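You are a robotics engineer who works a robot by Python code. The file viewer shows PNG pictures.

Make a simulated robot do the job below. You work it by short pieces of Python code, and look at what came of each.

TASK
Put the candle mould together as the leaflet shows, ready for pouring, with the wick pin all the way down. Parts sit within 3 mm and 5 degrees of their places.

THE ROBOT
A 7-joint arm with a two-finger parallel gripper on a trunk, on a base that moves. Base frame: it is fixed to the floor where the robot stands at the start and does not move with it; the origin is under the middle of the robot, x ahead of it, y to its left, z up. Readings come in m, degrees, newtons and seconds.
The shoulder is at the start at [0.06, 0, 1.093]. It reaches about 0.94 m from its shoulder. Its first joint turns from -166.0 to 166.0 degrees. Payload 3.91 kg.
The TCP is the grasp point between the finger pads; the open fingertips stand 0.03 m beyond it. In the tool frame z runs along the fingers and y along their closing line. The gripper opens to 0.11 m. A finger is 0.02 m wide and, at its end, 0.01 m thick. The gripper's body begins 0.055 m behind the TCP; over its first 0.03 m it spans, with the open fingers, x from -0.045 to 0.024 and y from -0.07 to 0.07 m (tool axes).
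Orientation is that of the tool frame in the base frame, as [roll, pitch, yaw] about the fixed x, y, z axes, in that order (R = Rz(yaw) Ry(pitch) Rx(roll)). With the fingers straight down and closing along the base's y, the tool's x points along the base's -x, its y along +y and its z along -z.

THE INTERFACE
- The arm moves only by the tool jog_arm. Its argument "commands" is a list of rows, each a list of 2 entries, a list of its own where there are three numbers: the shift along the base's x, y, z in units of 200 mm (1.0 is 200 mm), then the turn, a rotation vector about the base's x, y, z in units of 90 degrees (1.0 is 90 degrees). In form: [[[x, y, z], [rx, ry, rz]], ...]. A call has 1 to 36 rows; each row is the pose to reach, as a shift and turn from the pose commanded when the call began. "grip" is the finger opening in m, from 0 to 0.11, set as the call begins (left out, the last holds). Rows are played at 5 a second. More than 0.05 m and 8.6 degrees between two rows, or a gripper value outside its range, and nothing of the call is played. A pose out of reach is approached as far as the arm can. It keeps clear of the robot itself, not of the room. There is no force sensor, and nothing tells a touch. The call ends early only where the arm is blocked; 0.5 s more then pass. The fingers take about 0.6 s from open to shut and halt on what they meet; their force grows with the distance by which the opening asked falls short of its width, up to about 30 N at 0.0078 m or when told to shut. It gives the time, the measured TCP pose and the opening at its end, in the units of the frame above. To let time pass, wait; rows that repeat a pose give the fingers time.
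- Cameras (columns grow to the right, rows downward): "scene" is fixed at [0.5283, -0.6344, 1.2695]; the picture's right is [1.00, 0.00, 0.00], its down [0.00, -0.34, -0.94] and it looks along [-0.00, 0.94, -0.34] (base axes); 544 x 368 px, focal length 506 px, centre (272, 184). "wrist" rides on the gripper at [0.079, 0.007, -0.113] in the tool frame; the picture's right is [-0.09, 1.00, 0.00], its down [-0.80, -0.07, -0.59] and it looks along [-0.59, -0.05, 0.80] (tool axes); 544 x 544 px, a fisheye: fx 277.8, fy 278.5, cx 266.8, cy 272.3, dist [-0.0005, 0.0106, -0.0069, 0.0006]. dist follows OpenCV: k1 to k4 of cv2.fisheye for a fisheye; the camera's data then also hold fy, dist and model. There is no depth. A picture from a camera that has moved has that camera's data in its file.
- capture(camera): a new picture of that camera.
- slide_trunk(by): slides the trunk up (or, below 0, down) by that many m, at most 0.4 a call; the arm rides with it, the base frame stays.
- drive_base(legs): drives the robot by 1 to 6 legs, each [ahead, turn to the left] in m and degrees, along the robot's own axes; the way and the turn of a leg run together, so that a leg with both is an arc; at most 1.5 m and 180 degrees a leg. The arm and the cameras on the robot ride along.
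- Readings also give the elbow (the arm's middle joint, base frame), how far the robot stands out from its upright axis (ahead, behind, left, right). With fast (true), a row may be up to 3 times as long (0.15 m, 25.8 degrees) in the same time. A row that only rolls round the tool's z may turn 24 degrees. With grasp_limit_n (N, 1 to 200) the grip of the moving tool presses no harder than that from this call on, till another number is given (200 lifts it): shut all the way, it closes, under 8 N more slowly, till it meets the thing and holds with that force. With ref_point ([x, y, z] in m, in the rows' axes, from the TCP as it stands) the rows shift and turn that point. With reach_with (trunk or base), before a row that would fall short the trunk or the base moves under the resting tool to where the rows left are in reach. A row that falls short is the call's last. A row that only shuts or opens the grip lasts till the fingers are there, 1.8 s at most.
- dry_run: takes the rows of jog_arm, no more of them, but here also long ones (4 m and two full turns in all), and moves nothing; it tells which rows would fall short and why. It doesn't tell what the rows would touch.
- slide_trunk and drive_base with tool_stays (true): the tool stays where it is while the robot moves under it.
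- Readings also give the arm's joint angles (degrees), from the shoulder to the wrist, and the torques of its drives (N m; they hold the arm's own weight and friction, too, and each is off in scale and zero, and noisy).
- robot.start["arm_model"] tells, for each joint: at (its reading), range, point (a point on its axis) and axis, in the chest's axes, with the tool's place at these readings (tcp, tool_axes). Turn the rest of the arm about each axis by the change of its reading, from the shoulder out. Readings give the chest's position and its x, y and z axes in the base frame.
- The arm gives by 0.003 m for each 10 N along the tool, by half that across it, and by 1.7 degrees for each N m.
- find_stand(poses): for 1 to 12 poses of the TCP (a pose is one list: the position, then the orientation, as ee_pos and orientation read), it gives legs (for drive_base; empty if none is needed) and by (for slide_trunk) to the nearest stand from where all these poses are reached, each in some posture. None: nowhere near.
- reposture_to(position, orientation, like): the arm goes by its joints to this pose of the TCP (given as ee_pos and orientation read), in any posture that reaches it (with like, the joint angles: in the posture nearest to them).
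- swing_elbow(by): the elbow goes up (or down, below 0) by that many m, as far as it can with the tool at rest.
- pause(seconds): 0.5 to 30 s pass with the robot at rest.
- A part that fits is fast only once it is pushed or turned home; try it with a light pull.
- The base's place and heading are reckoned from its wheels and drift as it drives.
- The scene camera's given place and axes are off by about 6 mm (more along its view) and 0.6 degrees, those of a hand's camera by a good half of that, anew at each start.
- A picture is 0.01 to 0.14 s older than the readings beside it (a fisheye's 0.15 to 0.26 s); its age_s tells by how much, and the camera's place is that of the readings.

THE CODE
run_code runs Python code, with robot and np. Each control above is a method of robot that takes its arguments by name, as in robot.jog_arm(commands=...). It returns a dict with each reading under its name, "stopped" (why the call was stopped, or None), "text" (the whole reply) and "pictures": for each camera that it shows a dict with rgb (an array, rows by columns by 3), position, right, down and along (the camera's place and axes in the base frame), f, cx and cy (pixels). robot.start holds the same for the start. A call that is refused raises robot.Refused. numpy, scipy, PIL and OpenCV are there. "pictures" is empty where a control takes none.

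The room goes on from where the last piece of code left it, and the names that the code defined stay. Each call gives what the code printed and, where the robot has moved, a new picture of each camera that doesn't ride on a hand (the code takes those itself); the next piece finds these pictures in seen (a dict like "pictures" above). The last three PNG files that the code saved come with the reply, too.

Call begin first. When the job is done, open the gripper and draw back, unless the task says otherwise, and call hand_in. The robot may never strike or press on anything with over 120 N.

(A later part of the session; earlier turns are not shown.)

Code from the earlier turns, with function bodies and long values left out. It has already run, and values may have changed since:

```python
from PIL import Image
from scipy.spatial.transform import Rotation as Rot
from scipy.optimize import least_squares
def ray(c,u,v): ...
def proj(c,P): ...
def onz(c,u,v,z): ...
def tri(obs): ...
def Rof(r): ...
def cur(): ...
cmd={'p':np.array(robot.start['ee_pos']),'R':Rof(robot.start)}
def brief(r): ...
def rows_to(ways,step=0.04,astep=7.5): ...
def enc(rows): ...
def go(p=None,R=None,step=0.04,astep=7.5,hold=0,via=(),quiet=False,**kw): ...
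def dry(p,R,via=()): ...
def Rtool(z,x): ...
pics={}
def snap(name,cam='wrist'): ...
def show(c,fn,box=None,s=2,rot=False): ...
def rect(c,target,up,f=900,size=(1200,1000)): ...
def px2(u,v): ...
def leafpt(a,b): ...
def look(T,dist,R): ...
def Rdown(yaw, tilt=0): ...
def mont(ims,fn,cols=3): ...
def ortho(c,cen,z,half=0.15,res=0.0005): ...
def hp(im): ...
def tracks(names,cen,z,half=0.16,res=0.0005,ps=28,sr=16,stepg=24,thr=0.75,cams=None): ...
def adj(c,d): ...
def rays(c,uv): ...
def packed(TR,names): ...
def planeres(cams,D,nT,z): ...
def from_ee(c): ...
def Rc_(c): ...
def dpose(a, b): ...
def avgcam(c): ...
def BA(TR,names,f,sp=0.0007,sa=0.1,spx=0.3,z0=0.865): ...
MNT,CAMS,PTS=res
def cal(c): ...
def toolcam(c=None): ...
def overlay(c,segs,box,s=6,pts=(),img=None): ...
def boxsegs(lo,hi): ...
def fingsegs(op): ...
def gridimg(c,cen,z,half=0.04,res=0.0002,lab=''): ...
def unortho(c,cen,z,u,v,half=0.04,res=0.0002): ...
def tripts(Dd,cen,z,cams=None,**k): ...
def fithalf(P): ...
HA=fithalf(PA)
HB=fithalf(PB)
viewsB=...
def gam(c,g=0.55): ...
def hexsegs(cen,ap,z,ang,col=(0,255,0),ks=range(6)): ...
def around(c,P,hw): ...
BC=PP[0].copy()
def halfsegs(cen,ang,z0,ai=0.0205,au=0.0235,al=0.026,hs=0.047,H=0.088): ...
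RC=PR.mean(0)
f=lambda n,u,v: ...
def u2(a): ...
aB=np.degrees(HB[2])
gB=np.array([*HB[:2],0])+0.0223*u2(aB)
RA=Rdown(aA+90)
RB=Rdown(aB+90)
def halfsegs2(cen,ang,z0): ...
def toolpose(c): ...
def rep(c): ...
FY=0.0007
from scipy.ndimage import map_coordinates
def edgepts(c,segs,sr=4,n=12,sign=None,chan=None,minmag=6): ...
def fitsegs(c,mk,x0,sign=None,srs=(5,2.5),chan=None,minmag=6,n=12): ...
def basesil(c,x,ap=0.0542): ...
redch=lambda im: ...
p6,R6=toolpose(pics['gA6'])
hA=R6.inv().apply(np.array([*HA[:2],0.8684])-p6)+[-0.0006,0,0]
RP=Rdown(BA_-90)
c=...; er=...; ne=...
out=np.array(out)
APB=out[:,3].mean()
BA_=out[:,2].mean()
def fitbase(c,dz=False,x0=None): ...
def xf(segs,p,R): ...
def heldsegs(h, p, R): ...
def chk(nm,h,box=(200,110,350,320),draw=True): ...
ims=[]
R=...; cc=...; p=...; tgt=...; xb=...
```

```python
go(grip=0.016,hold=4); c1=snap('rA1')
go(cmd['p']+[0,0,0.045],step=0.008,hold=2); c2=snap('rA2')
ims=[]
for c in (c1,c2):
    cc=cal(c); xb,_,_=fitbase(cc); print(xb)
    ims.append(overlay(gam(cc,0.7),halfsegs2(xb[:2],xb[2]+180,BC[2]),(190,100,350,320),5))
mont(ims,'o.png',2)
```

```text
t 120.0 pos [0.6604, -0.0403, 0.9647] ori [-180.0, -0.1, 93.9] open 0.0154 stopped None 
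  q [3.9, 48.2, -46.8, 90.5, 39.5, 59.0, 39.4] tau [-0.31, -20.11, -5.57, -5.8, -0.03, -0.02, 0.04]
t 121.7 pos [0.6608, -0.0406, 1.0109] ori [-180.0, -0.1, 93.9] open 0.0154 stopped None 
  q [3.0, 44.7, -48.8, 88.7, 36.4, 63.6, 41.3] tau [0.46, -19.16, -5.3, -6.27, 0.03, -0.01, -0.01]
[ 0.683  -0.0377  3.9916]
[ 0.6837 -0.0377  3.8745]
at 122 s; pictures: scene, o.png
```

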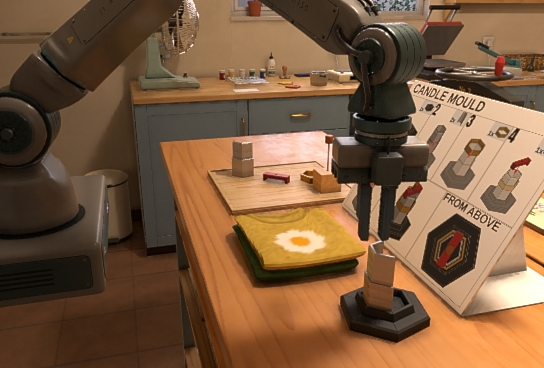

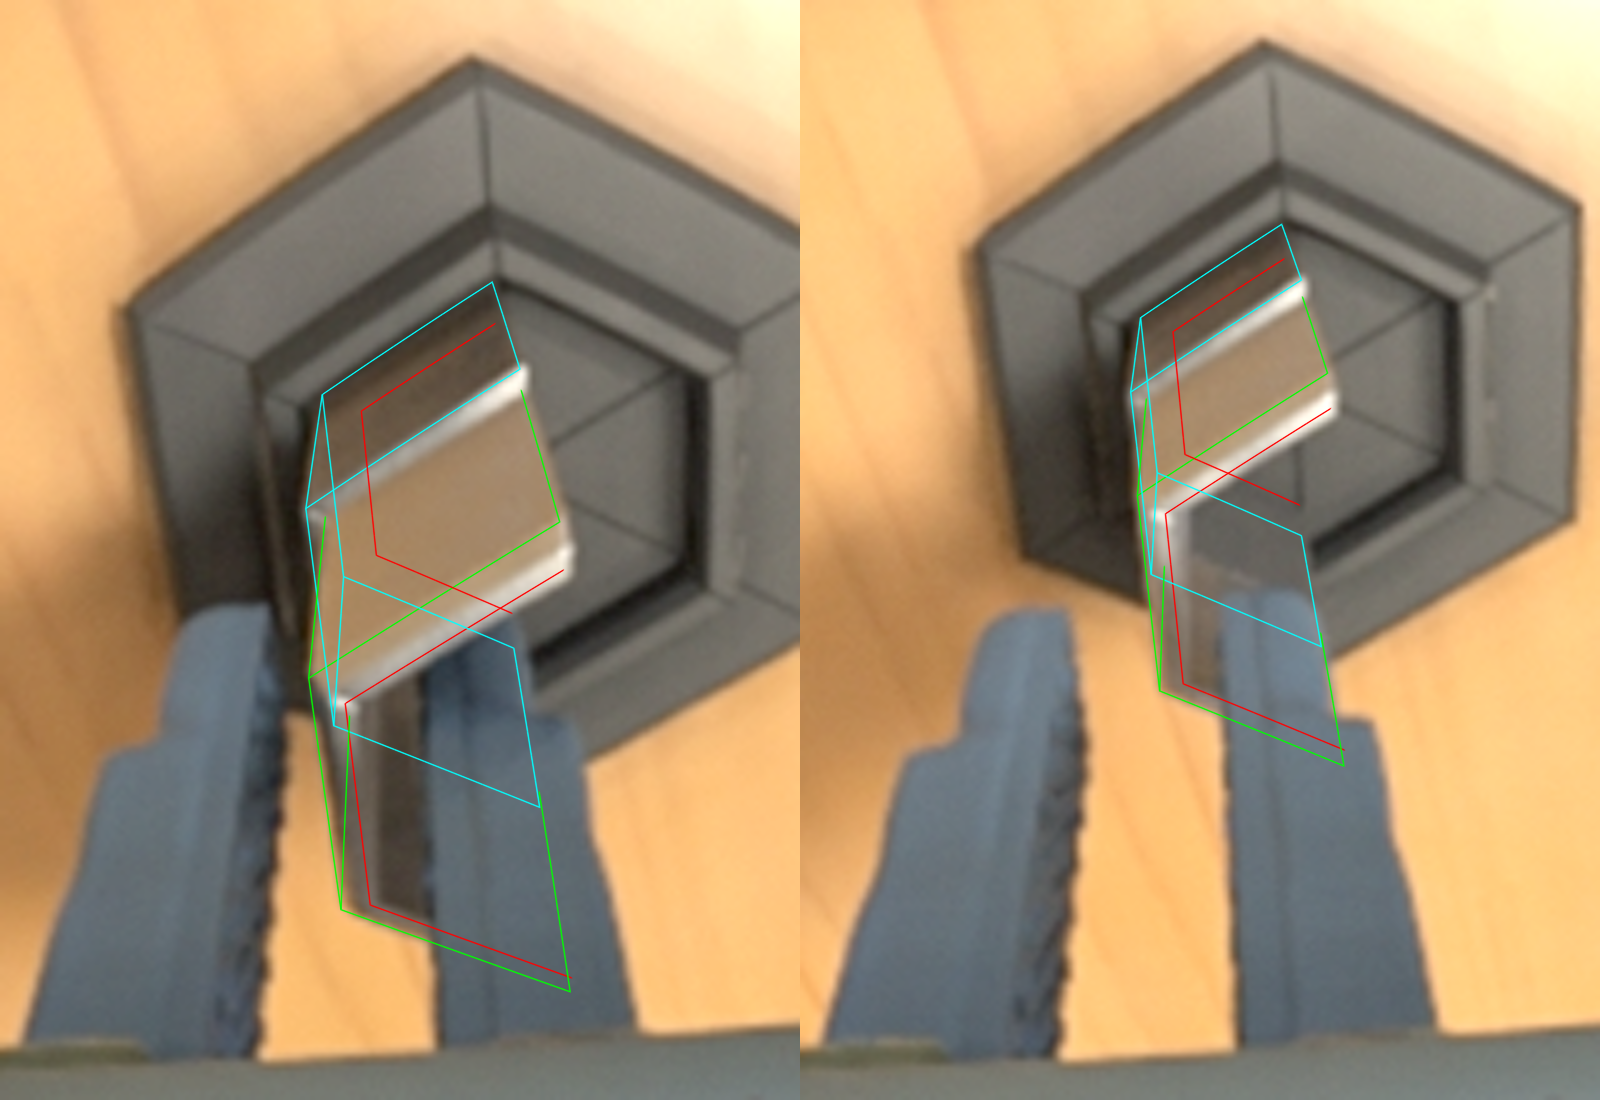

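```python
pg=gB-RB.apply([0,FY,0])
go(pg+[0,0,1.03],RB,via=[([0.66,-0.04,1.06],RP),([0.58,0.2,1.07],Rdown(-55)),([0.48,0.48,1.06],RB)],grip=0.024,quiet=True)
go(pg+[0,0,0.994],RB,step=0.012,hold=4); c=snap('gB1'); p,R=rep(c); print('wall in tool',R.inv().apply(gB+[0,0,0.9564]-p)*1000)
Image.fromarray(overlay(cal(c),halfsegs2(HB[:2],aB,0.8684),(190,130,340,320),6)).save('o.png')
```

```text
t 127.8 pos [0.4469, 0.5432, 0.9928] ori [179.6, -0.2, 147.9] open 0.0235 stopped None 
  q [-62.1, 35.4, -35.7, 100.5, 25.6, 52.2, 63.1] tau [-0.03, -17.31, -3.25, -6.68, 0.05, -0.06, -0.01]
tool [0.4476 0.5419 0.9937] minus cmd mm [-0.0333 -1.3584 -0.2617] rot err [ 0.3771 -0.0838  0.0357]
wall in tool [ 0.6088  1.6312 37.3509]
at 128 s; pictures: scene, o.png
```

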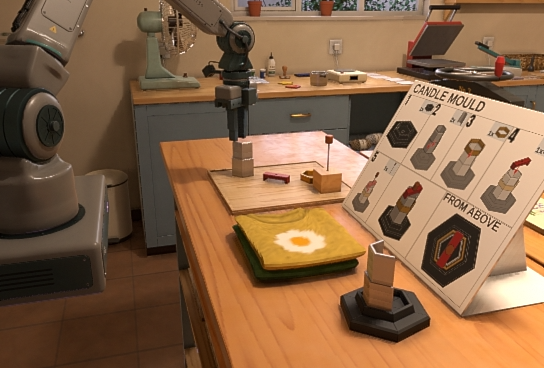

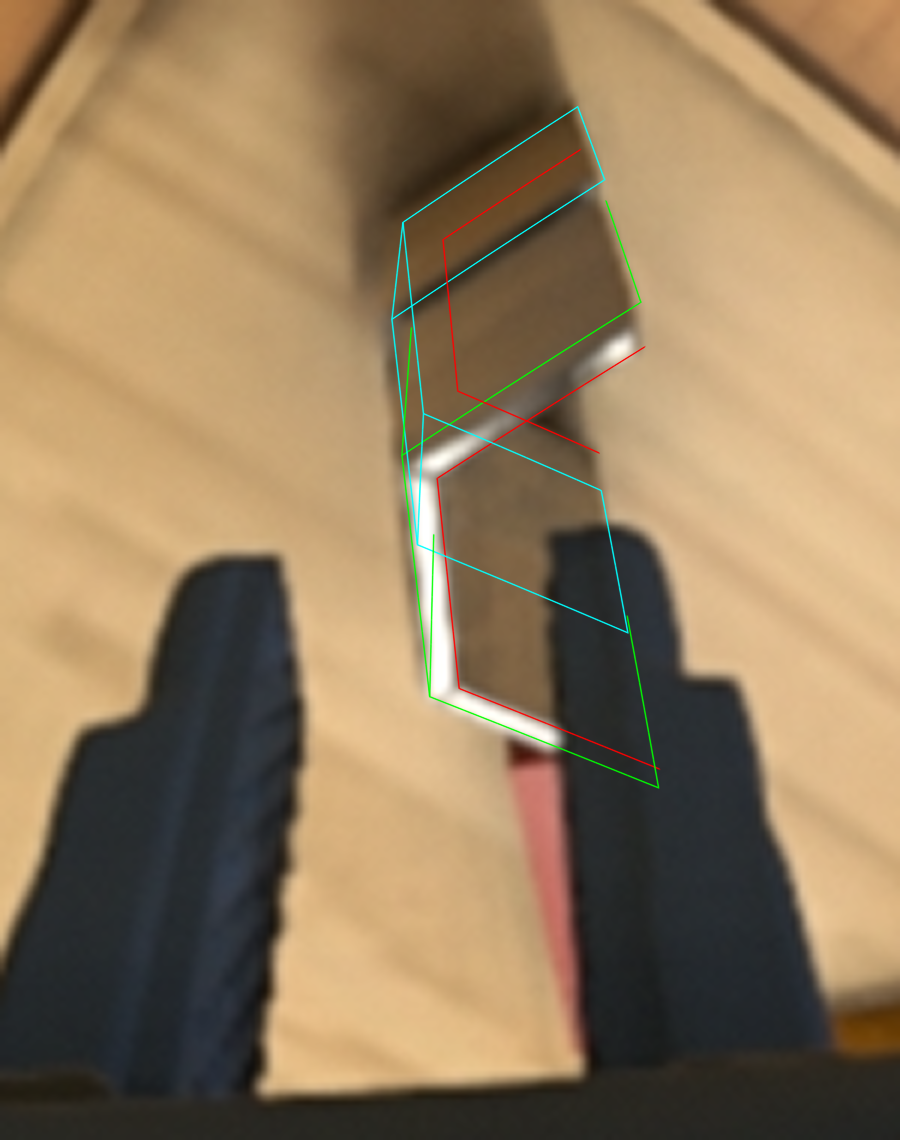

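```python
RBc=Rot.from_rotvec([-0.25,0.05,0],degrees=True)*RB
go(pg+[0,0,0.9582]+RB.apply([0.0003,0.0004,0]),RBc,step=0.008,hold=3)
go(grip=0.010,hold=2); c=snap('gB2'); p,R=rep(c); print('wall in tool',R.inv().apply(gB+[0,0,0.9564]-p)*1000)
sgA=heldsegs(hA,np.zeros(3),Rot.identity())
mont([overlay(toolcam(pics[n]),sgA,(200,130,330,320),6) for n in ('gA5','gB2')],'o.png',2)
```

```text
t 129.5 pos [0.4484, 0.5432, 0.9591] ori [-179.7, 0.0, 147.9] open 0.0235 stopped None 
  q [-60.8, 38.6, -33.7, 101.4, 27.3, 48.6, 62.0] tau [-0.05, -18.45, -3.42, -6.31, -0.06, 0.04, 0.01]
t 130.5 pos [0.4484, 0.5433, 0.9591] ori [-179.7, 0.0, 147.9] open 0.009 stopped None 
  q [-60.8, 38.6, -33.7, 101.4, 27.3, 48.6, 62.0] tau [0.06, -18.56, -3.51, -6.23, 0.0, 0.04, 0.04]
tool [0.4478 0.5433 0.9586] minus cmd mm [ 0.2172 -0.3804  0.3564] rot err [-0.0004  0.0281  0.0099]
wall in tool [0.0888 0.5162 2.1541]
at 131 s; pictures: scene, o.png
```

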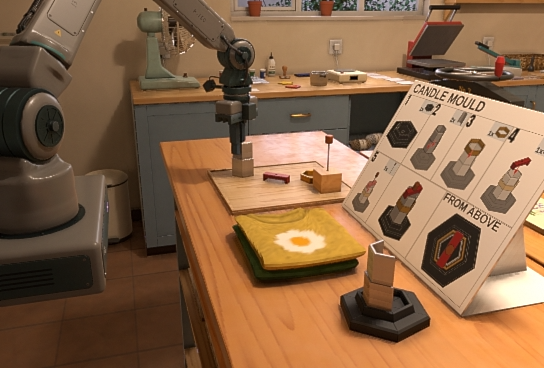

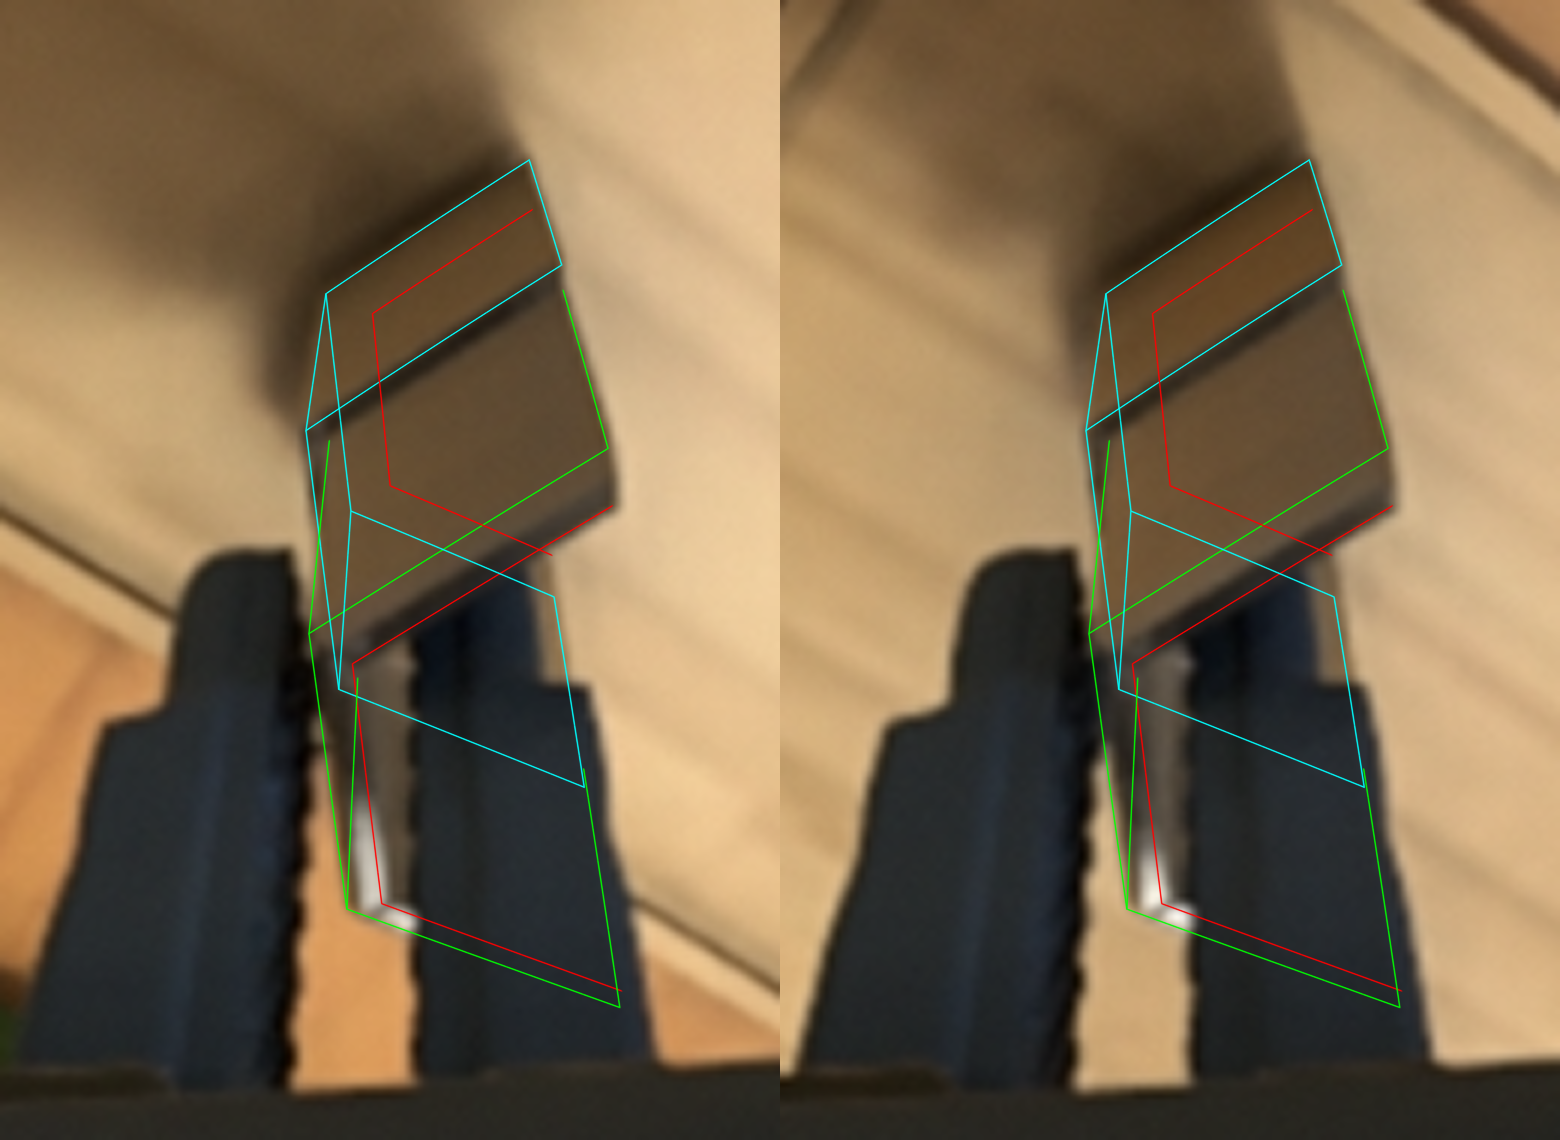

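```python
go(grip=0.0,hold=5)
go(cmd['p']+[0,0,0.03],step=0.008,hold=2); c2=snap('gB3')
RQ=Rdown(BA_+90); out=u2(BA_); hB=hA.copy()
def tB(z,o): return np.array([BC[0],BC[1],z])+o*out-RQ.apply(hB)
go(tB(0.99,0.006),RQ,via=[([0.448,0.543,1.08],RB),([0.58,0.2,1.085],Rdown(30))],hold=2)
cc,p,R,xb,e=chk('pB0',hB)
go(tB(0.968,0.006),RQ,step=0.008,hold=3)
cc,p,R,xb,e=chk('pB1',hB)
mont([overlay(toolcam(pics['gB3']),sgA,(200,130,330,320),5),overlay(gam(cc,0.7),heldsegs(hB,p,R)+halfsegs2(xb[:2],xb[2]+180,BC[2])[:6],(190,100,350,290),5)],'o.png',2)
```

```text
t 132.1 pos [0.4484, 0.5433, 0.959] ori [-179.7, 0.0, 147.9] open 0.0035 stopped None 
  q [-60.8, 38.6, -33.7, 101.4, 27.3, 48.6, 62.0] tau [-0.04, -18.57, -3.78, -6.31, 0.04, -0.06, 0.03]
t 133.4 pos [0.4481, 0.5429, 0.9873] ori [-179.7, 0.0, 147.9] open 0.0035 stopped None 
  q [-61.8, 35.9, -35.2, 100.4, 25.2, 52.0, 63.6] tau [0.16, -18.26, -3.51, -6.89, 0.05, 0.02, -0.01]
t 138.4 pos [0.7121, -0.0349, 1.0779] ori [180.0, -0.1, -86.0] open 0.0035 stopped None 
  q [19.7, 39.8, -21.3, 71.4, 14.2, 71.1, -119.5] tau [-0.08, -22.64, -2.47, -8.17, -0.11, -0.04, 0.06]
pB0 part-base mm [5.3675 0.2264] (with dz [5.3764 0.3367] 0.7267056847225423 ) z above floor 112.6315503656643 dyaw -0.00854242823839968 base [ 0.6837 -0.0367  4.0169] 40 0.07 tool-cmd [ 0.3204  0.3855 -0.6234]
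t 139.8 pos [0.7106, -0.035, 1.0559] ori [180.0, -0.1, -86.1] open 0.0035 stopped None 
  q [19.9, 40.8, -20.8, 73.4, 14.4, 68.2, -119.7] tau [0.02, -22.31, -2.37, -8.15, -0.09, 0.05, 0.07]
pB1 part-base mm [5.6179 0.2221] (with dz [5.6691 0.3914] 0.9568966982166587 ) z above floor 90.3705528905545 dyaw -0.10992155125632053 base [ 0.6829 -0.0381  3.9941] 37 0.08 tool-cmd [-0.2986 -0.95   -0.8805]
at 140 s; pictures: scene, o.png
```

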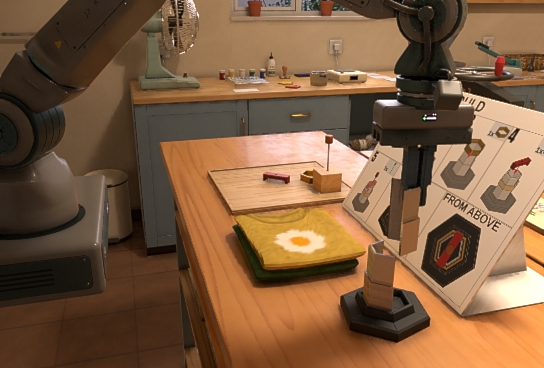

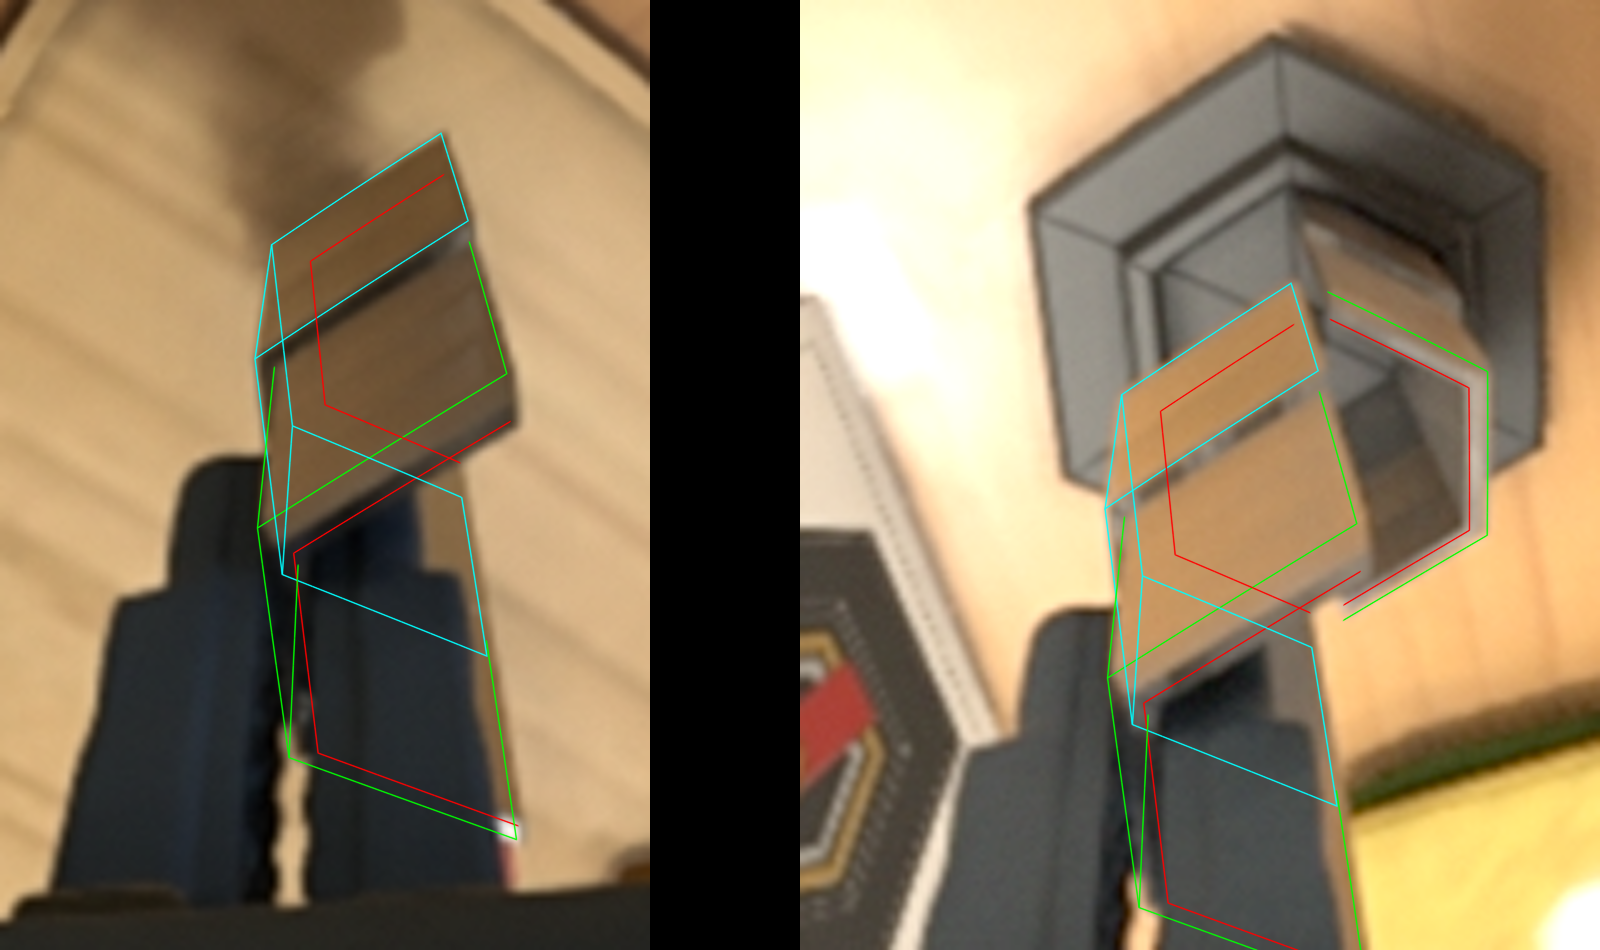

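```python
go(tB(0.891,0.005),RQ,step=0.008,hold=3); cc1,p,R,xb,e=chk('pB2',hB)
go(tB(0.8905,0.002),RQ,step=0.001,hold=3); cc2,p,R,xb,e=chk('pB3',hB)
mont([overlay(gam(c,0.7),[],(200,120,350,320),6) for c in (cc1,cc2)],'o.png',2)
```

```text
t 142.5 pos [0.7091, -0.0338, 0.9801] ori [180.0, -0.1, -86.1] open 0.0035 stopped None 
  q [19.7, 45.5, -20.4, 78.3, 16.8, 58.9, -121.4] tau [-0.04, -22.68, -2.63, -7.72, -0.05, -0.07, 0.02]
pB2 part-base mm [5.4884 1.4074] (with dz [5.4602 1.327 ] -0.6252011608380295 ) z above floor 14.219920060314696 dyaw 0.04191021966485664 base [ 0.682  -0.0376  3.8572] 32 0.08 tool-cmd [-0.2847  0.6621 -0.0306]
t 144.0 pos [0.7074, -0.0352, 0.9792] ori [180.0, -0.1, -86.1] open 0.0035 stopped None 
  q [19.7, 45.2, -20.3, 78.9, 16.7, 58.6, -121.6] tau [0.07, -22.8, -2.79, -7.69, -0.08, -0.01, 0.04]
pB3 part-base mm [3.3486 1.1491] (with dz [3.3122 1.0693] -0.6112533460024673 ) z above floor 13.305940248026115 dyaw 0.05391285072599317 base [ 0.6821 -0.0383  3.8451] 32 0.1 tool-cmd [ 0.7519 -0.0682 -0.4566]
at 144 s; pictures: scene, o.png
```

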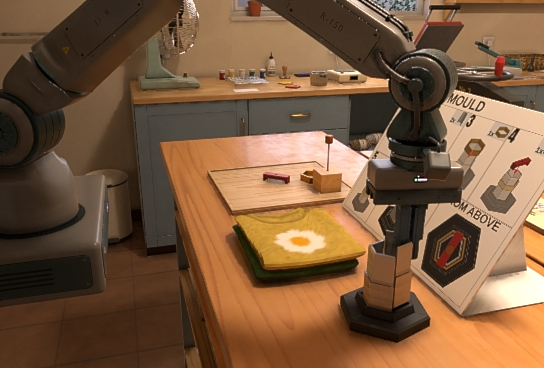

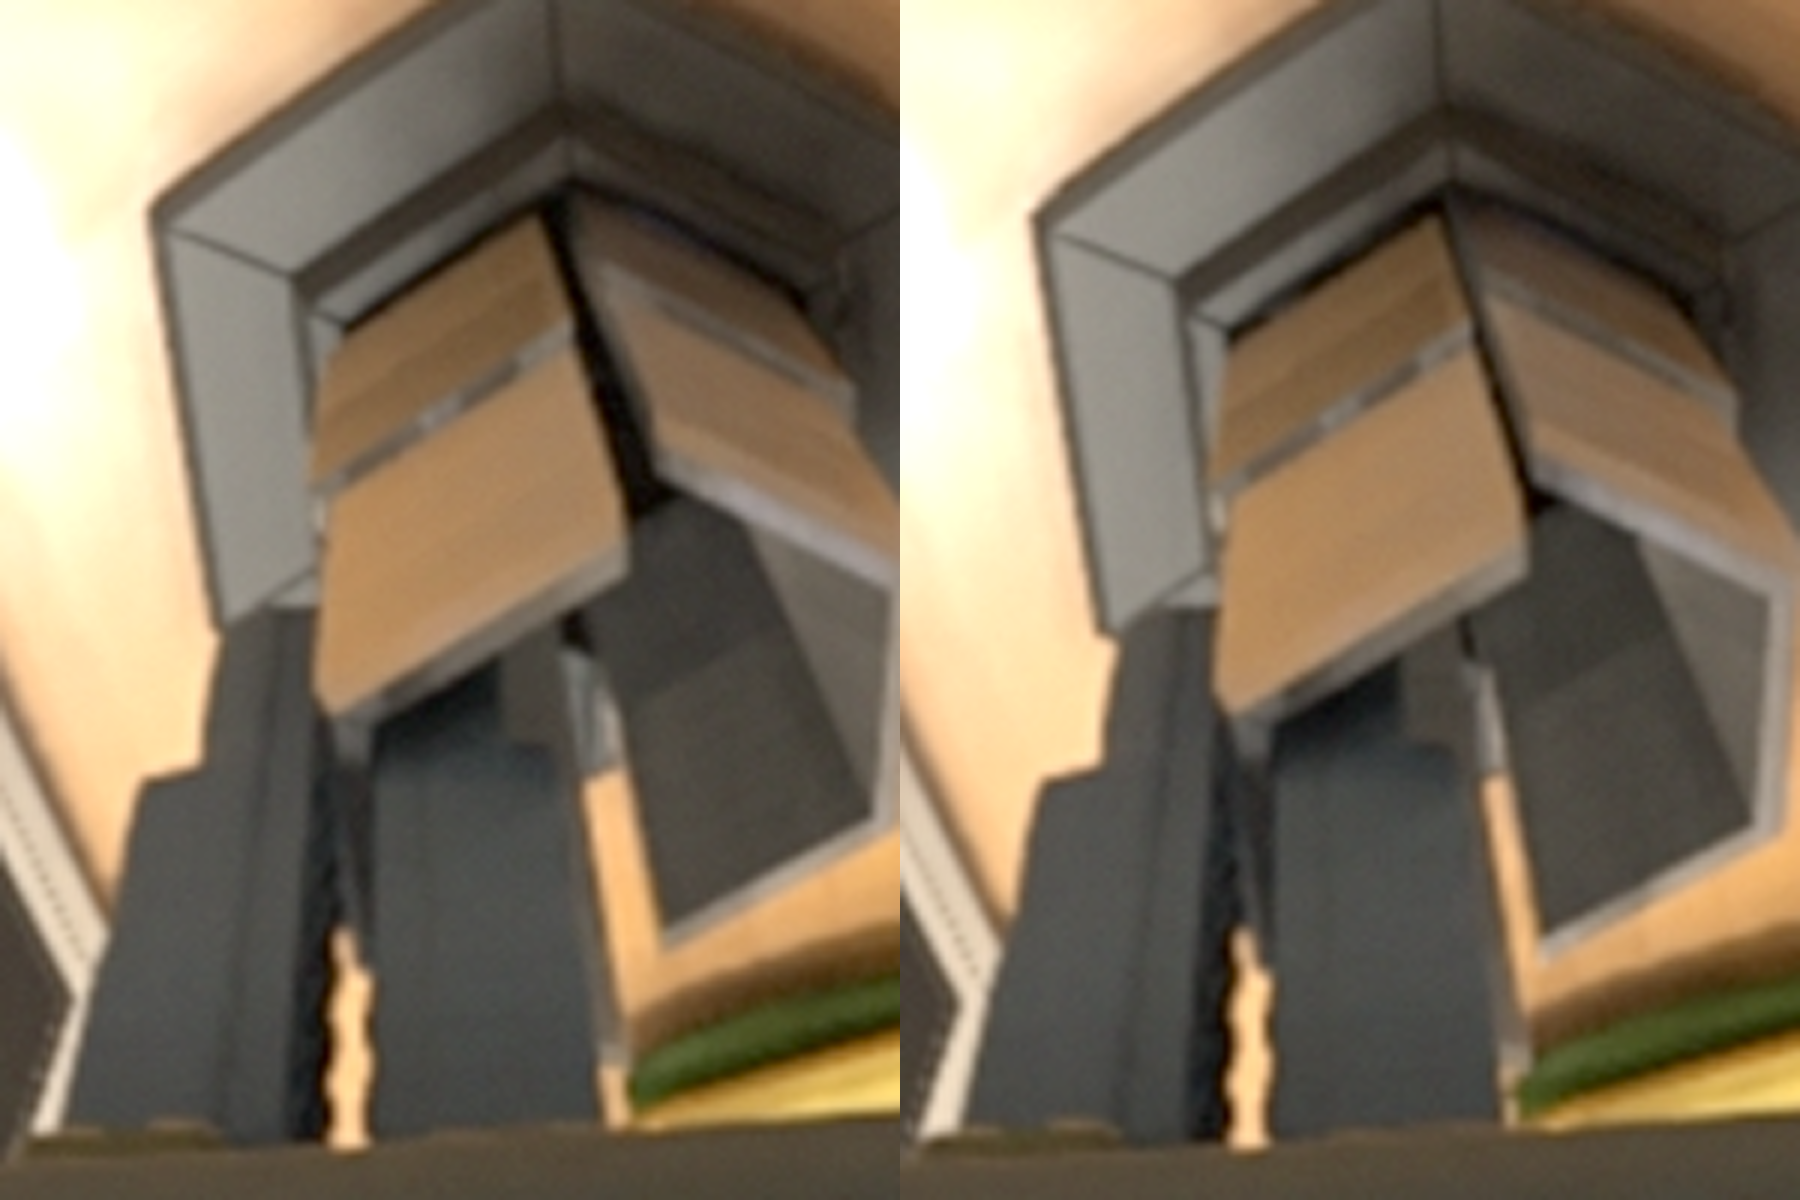

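```python
go(cmd['p']+[-0.0022,-0.001,-0.001],RQ,step=0.001,hold=3); cc1,p,R,xb,e=chk('pB4',hB)
corr=np.r_[np.array([0.0009,0.0001])-e,0]*0.7; print(corr)
go(cmd['p']+corr+[0,0,-0.005],RQ,step=0.0015,hold=3); cc2,p,R,xb,e=chk('pB5',hB)
mont([overlay(gam(c,0.7),[],(200,120,350,320),6) for c in (cc1,cc2)],'o.png',2)
```

```text
t 145.3 pos [0.7059, -0.0356, 0.9786] ori [-179.9, -0.1, -86.1] open 0.0035 stopped None 
  q [19.9, 45.0, -20.3, 79.6, 16.7, 58.1, -121.8] tau [-0.09, -22.74, -2.38, -7.56, -0.07, 0.06, 0.0]
pB4 part-base mm [ 0.6972 -0.1988] (with dz [ 0.7033 -0.1865] 0.09172400141167936 ) z above floor 12.508674622933258 dyaw -0.030338032133954584 base [ 0.683  -0.0382  3.955 ] 32 0.04 tool-cmd [ 1.0318 -0.1645 -0.2235]
[0.0001 0.0002 0.    ]
t 146.9 pos [0.705, -0.0342, 0.9739] ori [180.0, -0.1, -86.1] open 0.0035 stopped None 
  q [20.0, 45.4, -20.1, 79.7, 16.8, 57.7, -121.9] tau [-0.16, -22.32, -2.39, -7.72, 0.0, -0.12, -0.01]
pB5 part-base mm [ 1.0755 -0.2894] (with dz [ 1.0607 -0.3269] -0.28784148841971474 ) z above floor 7.476203566582296 dyaw 0.03977291140171246 base [ 0.6824 -0.0373  3.8674] 31 0.06 tool-cmd [ 0.7501  0.3557 -0.2665]
at 147 s; pictures: scene, o.png
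```

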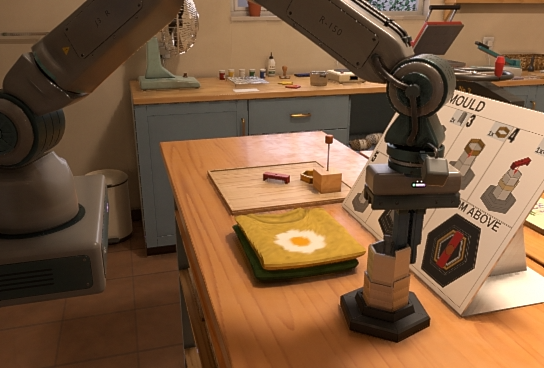

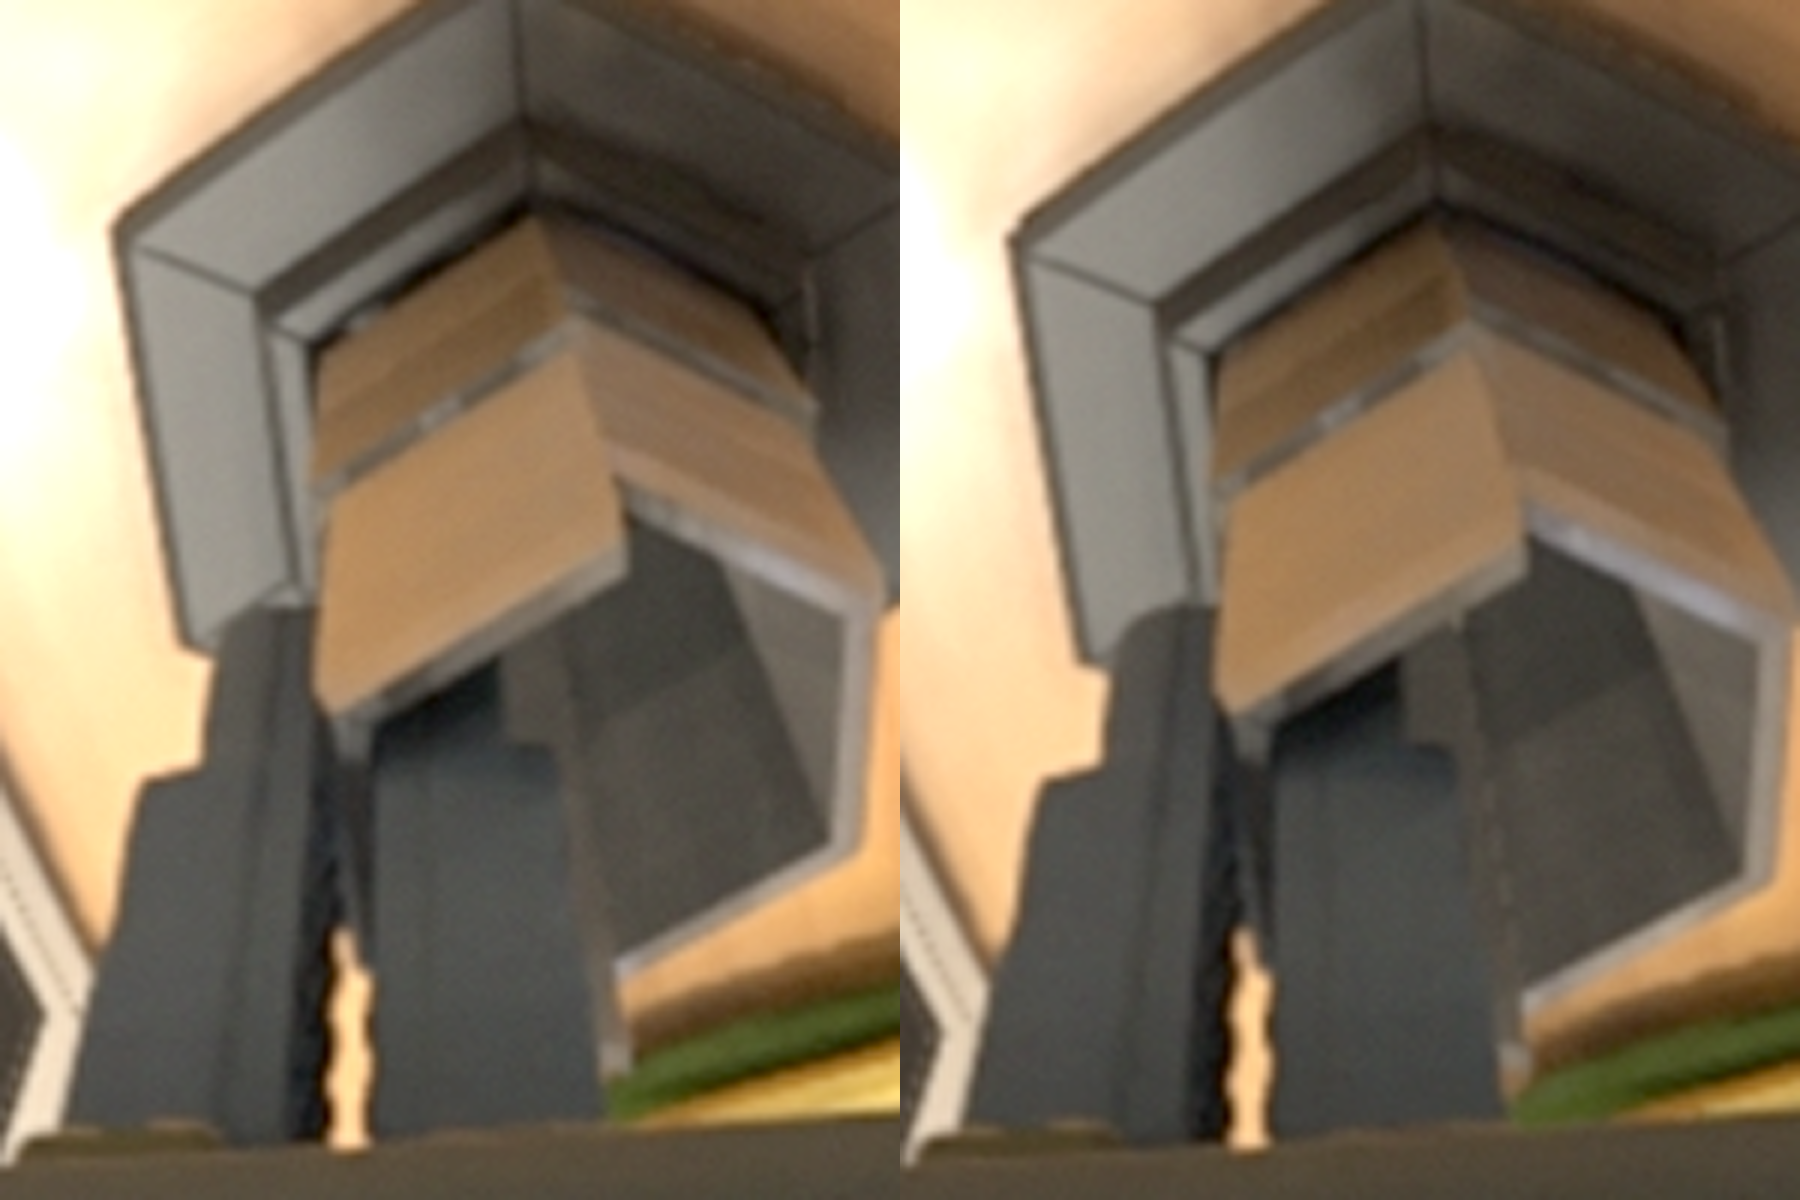

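```python
go(cmd['p']+[-0.0002,0.0001,-0.0045],RQ,step=0.0015,hold=3); cc1,p,R,xb,e=chk('pB6',hB)
go(cmd['p']+[0,0,-0.004],RQ,step=0.0015,hold=3); cc2,p,R,xb,e=chk('pB7',hB)
mont([overlay(gam(c,0.7),[],(200,120,360,320),6) for c in (cc1,cc2)],'o.png',2)
```

```text
t 148.4 pos [0.7058, -0.0351, 0.9693] ori [180.0, -0.1, -86.1] open 0.0035 stopped None 
  q [20.0, 45.8, -20.0, 79.8, 16.8, 57.2, -121.8] tau [-0.21, -22.99, -2.58, -7.67, 0.05, -0.04, 0.03]
pB6 part-base mm [1.2098 0.3092] (with dz [1.1363 0.1869] -0.7640955718877857 ) z above floor 2.498731188087744 dyaw 0.12359148541978016 base [ 0.6829 -0.0381  3.8087] 31 0.07 tool-cmd [ 1.5614  0.1784 -0.7577]
t 149.7 pos [0.706, -0.0359, 0.9652] ori [-179.9, 0.1, -86.0] open 0.0035 stopped None 
  q [20.3, 46.0, -19.8, 79.9, 17.0, 56.9, -122.1] tau [-0.1, -21.32, -2.43, -6.17, -0.14, -0.01, 0.02]
pB7 part-base mm [ 0.6079 -0.5476] (with dz [ 0.5335 -0.6793] -0.805479979768167 ) z above floor -0.5153897337439872 dyaw 0.11764701835710412 base [ 0.6829 -0.0376  3.8241] 32 0.1 tool-cmd [ 0.9437 -0.5756  0.2509]
at 150 s; pictures: scene, o.png
```

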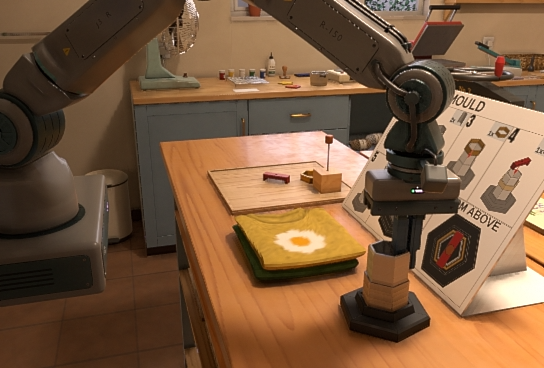

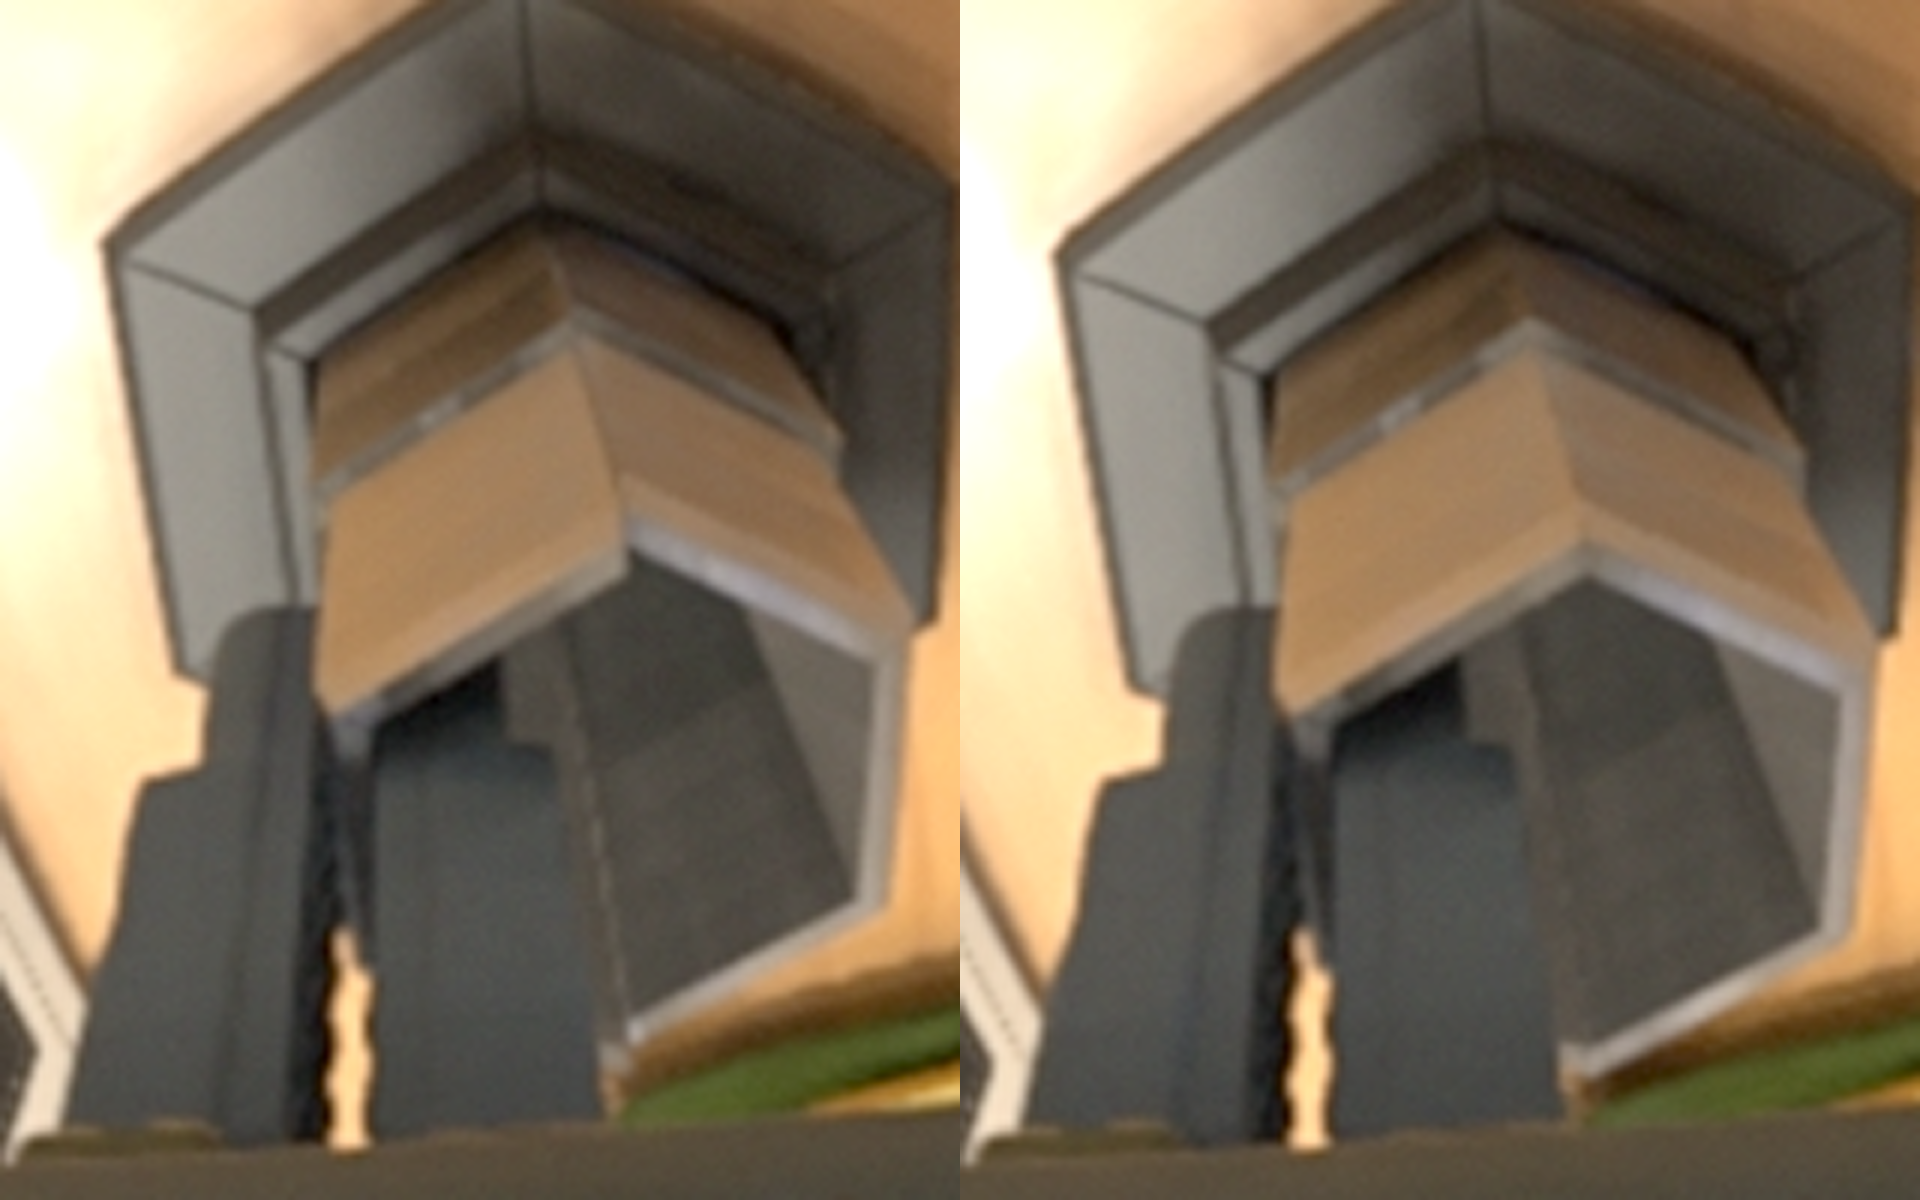

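```python
go(cmd['p']+[0,0,0.0004],grip=0.014,hold=4)
go(cmd['p']+[0,0,0.05],step=0.008,hold=2); c1=snap('rB1')
ims=[]
T2=np.array([BC[0],BC[1],0.945])
vs=[('e0',93.9,0,0.20),('e1',34,0,0.20),('e2',-26,15,0.20),('e3',-86,0,0.2)]
go(cmd['p']+[0,0,0.03],grip=0.08,quiet=True)
for nm,y,t,d in vs:
    R=Rdown(y,t); go(look(T2,d,R),R,hold=4,quiet=True); c=snap(nm); cc=cal(c); xb,_,_=fitbase(cc); print(nm,xb,cmd['p'])
    CAMS[nm]=adj(cc,np.r_[Rc_(cc).T@np.r_[BC[:2]-xb[:2],0],0,0,0])
    ims.append(gridimg(CAMS[nm],BC,0.9647,lab=nm,res=0.00016))
mont(ims,'o.png',4)
```

```text
t 151.1 pos [0.7059, -0.0349, 0.9641] ori [-179.9, 0.1, -86.0] open 0.0136 stopped None 
  q [20.3, 46.0, -19.7, 80.0, 17.0, 56.8, -122.1] tau [-0.11, -22.6, -2.46, -6.94, -0.02, 0.01, 0.04]
t 153.0 pos [0.7062, -0.0347, 1.0149] ori [-179.8, 0.0, -86.2] open 0.0136 stopped None 
  q [20.1, 42.4, -20.2, 77.7, 15.3, 62.4, -120.8] tau [-0.45, -21.49, -2.37, -7.13, -0.06, 0.03, -0.03]
e0 [ 0.683  -0.0372  4.2211] [ 0.6877 -0.0078  1.0256]
e1 [ 0.6817 -0.0371  4.1168] [ 0.7107 -0.0268  1.0256]
e2 [ 0.6828 -0.0378  3.8906] [ 0.6861 -0.0466  1.0304]
e3 [ 0.6822 -0.0369  4.1738] [ 0.6777 -0.0666  1.0256]
at 163 s; pictures: scene, o.png
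```

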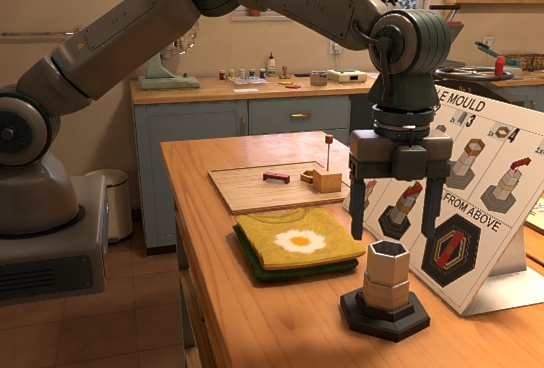

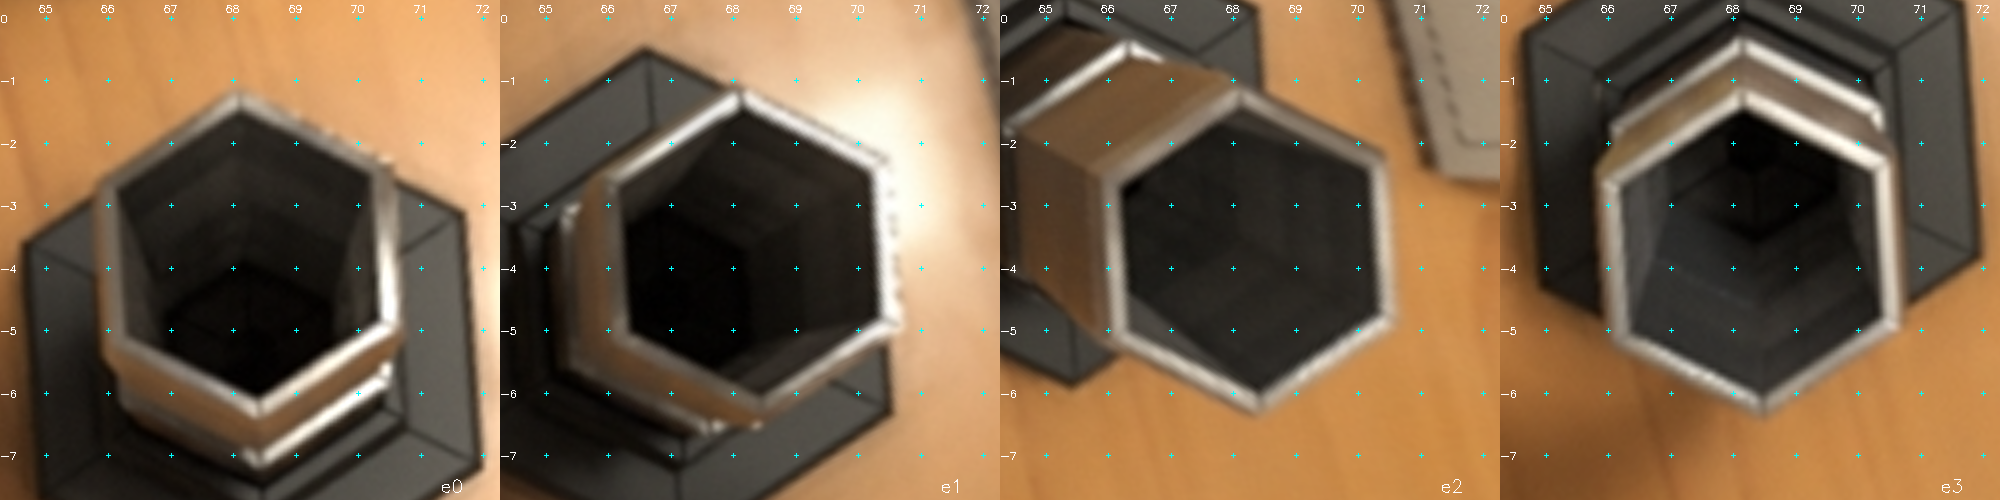

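```python
fb=lambda n,u,v:f(n,u,v)
nm=['a0','a4','a5','b3','b4','b5','b6','b7']
K=[tri([f('a0',173,91),f('a4',883,105),f('a5',1408,141),f('b5',786,547),f('b6',1326,617),f('b7',1873,686),f('b3',1591,137)]),
   tri([f('a0',358,75),f('a4',921,306),f('a5',1274,322),f('b3',1700,94)]),
   tri([f('a4',693,164),f('a5',1226,36),f('b5',651,612),f('b6',1156,613),f('b7',1734,583)])]
for k in K: print(k)
Kp=np.array([k[0] for k in K]); K4=Kp[1]+Kp[2]-Kp[0]; print('4th',K4)
aR=36.8; RR=Rdown(aR+30)
for q in list(Kp)+[K4,np.array([0.6581,0.454,0.993])]: print(RR.inv().apply(q-np.array([RC[0],RC[1],0.9005]))*1000)
go([RC[0],RC[1],1.05],RR,via=[([0.66,-0.04,1.08],Rdown(-70)),([0.58,0.25,1.09],Rdown(0)),([0.60,0.5,1.08],RR)],grip=0.068,hold=3)
c=snap('gR0'); rep(c); show(c,'w.png',box=(100,50,440,330),s=3.5)
```

```text
(array([0.6395, 0.4276, 0.9066]), [[7.0, -2.0], [1.5, 8.1], [-6.2, 6.7], [2.9, 2.3], [-0.9, 5.9], [-29.5, -21.2], [3.8, -3.9]])
(array([0.6255, 0.4672, 0.9138]), [[-1.8, -0.5], [0.2, 1.4], [-1.3, -0.0], [-0.2, -0.2]])
(array([0.6703, 0.4277, 0.9275]), [[8.4, -5.9], [12.8, 3.0], [6.2, 2.5], [11.9, 2.8], [-22.5, 24.7]])
4th [0.6563 0.4672 0.9348]
[ 81.7633 -41.2881  -6.0647]
[ 50.9757 -12.8001 -13.2783]
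[ 69.6016 -69.5982 -27.0375]
[ 38.8141 -41.1102 -34.2511]
[ 50.2234 -47.9744 -92.5   ]
t 168.4 pos [0.6329, 0.5191, 1.0495] ori [179.6, 0.0, -113.0] open 0.068 stopped None 
  q [-35.2, 46.4, -26.6, 65.9, 20.2, 72.2, -41.8] tau [-0.33, -23.45, -2.93, -7.27, -0.02, -0.08, -0.02]
tool [0.6333 0.5187 1.0496] minus cmd mm [-0.4975 -0.4041 -0.3732] rot err [0.1941 0.3569 0.2145]
at 168 s; pictures: scene, w.png
```

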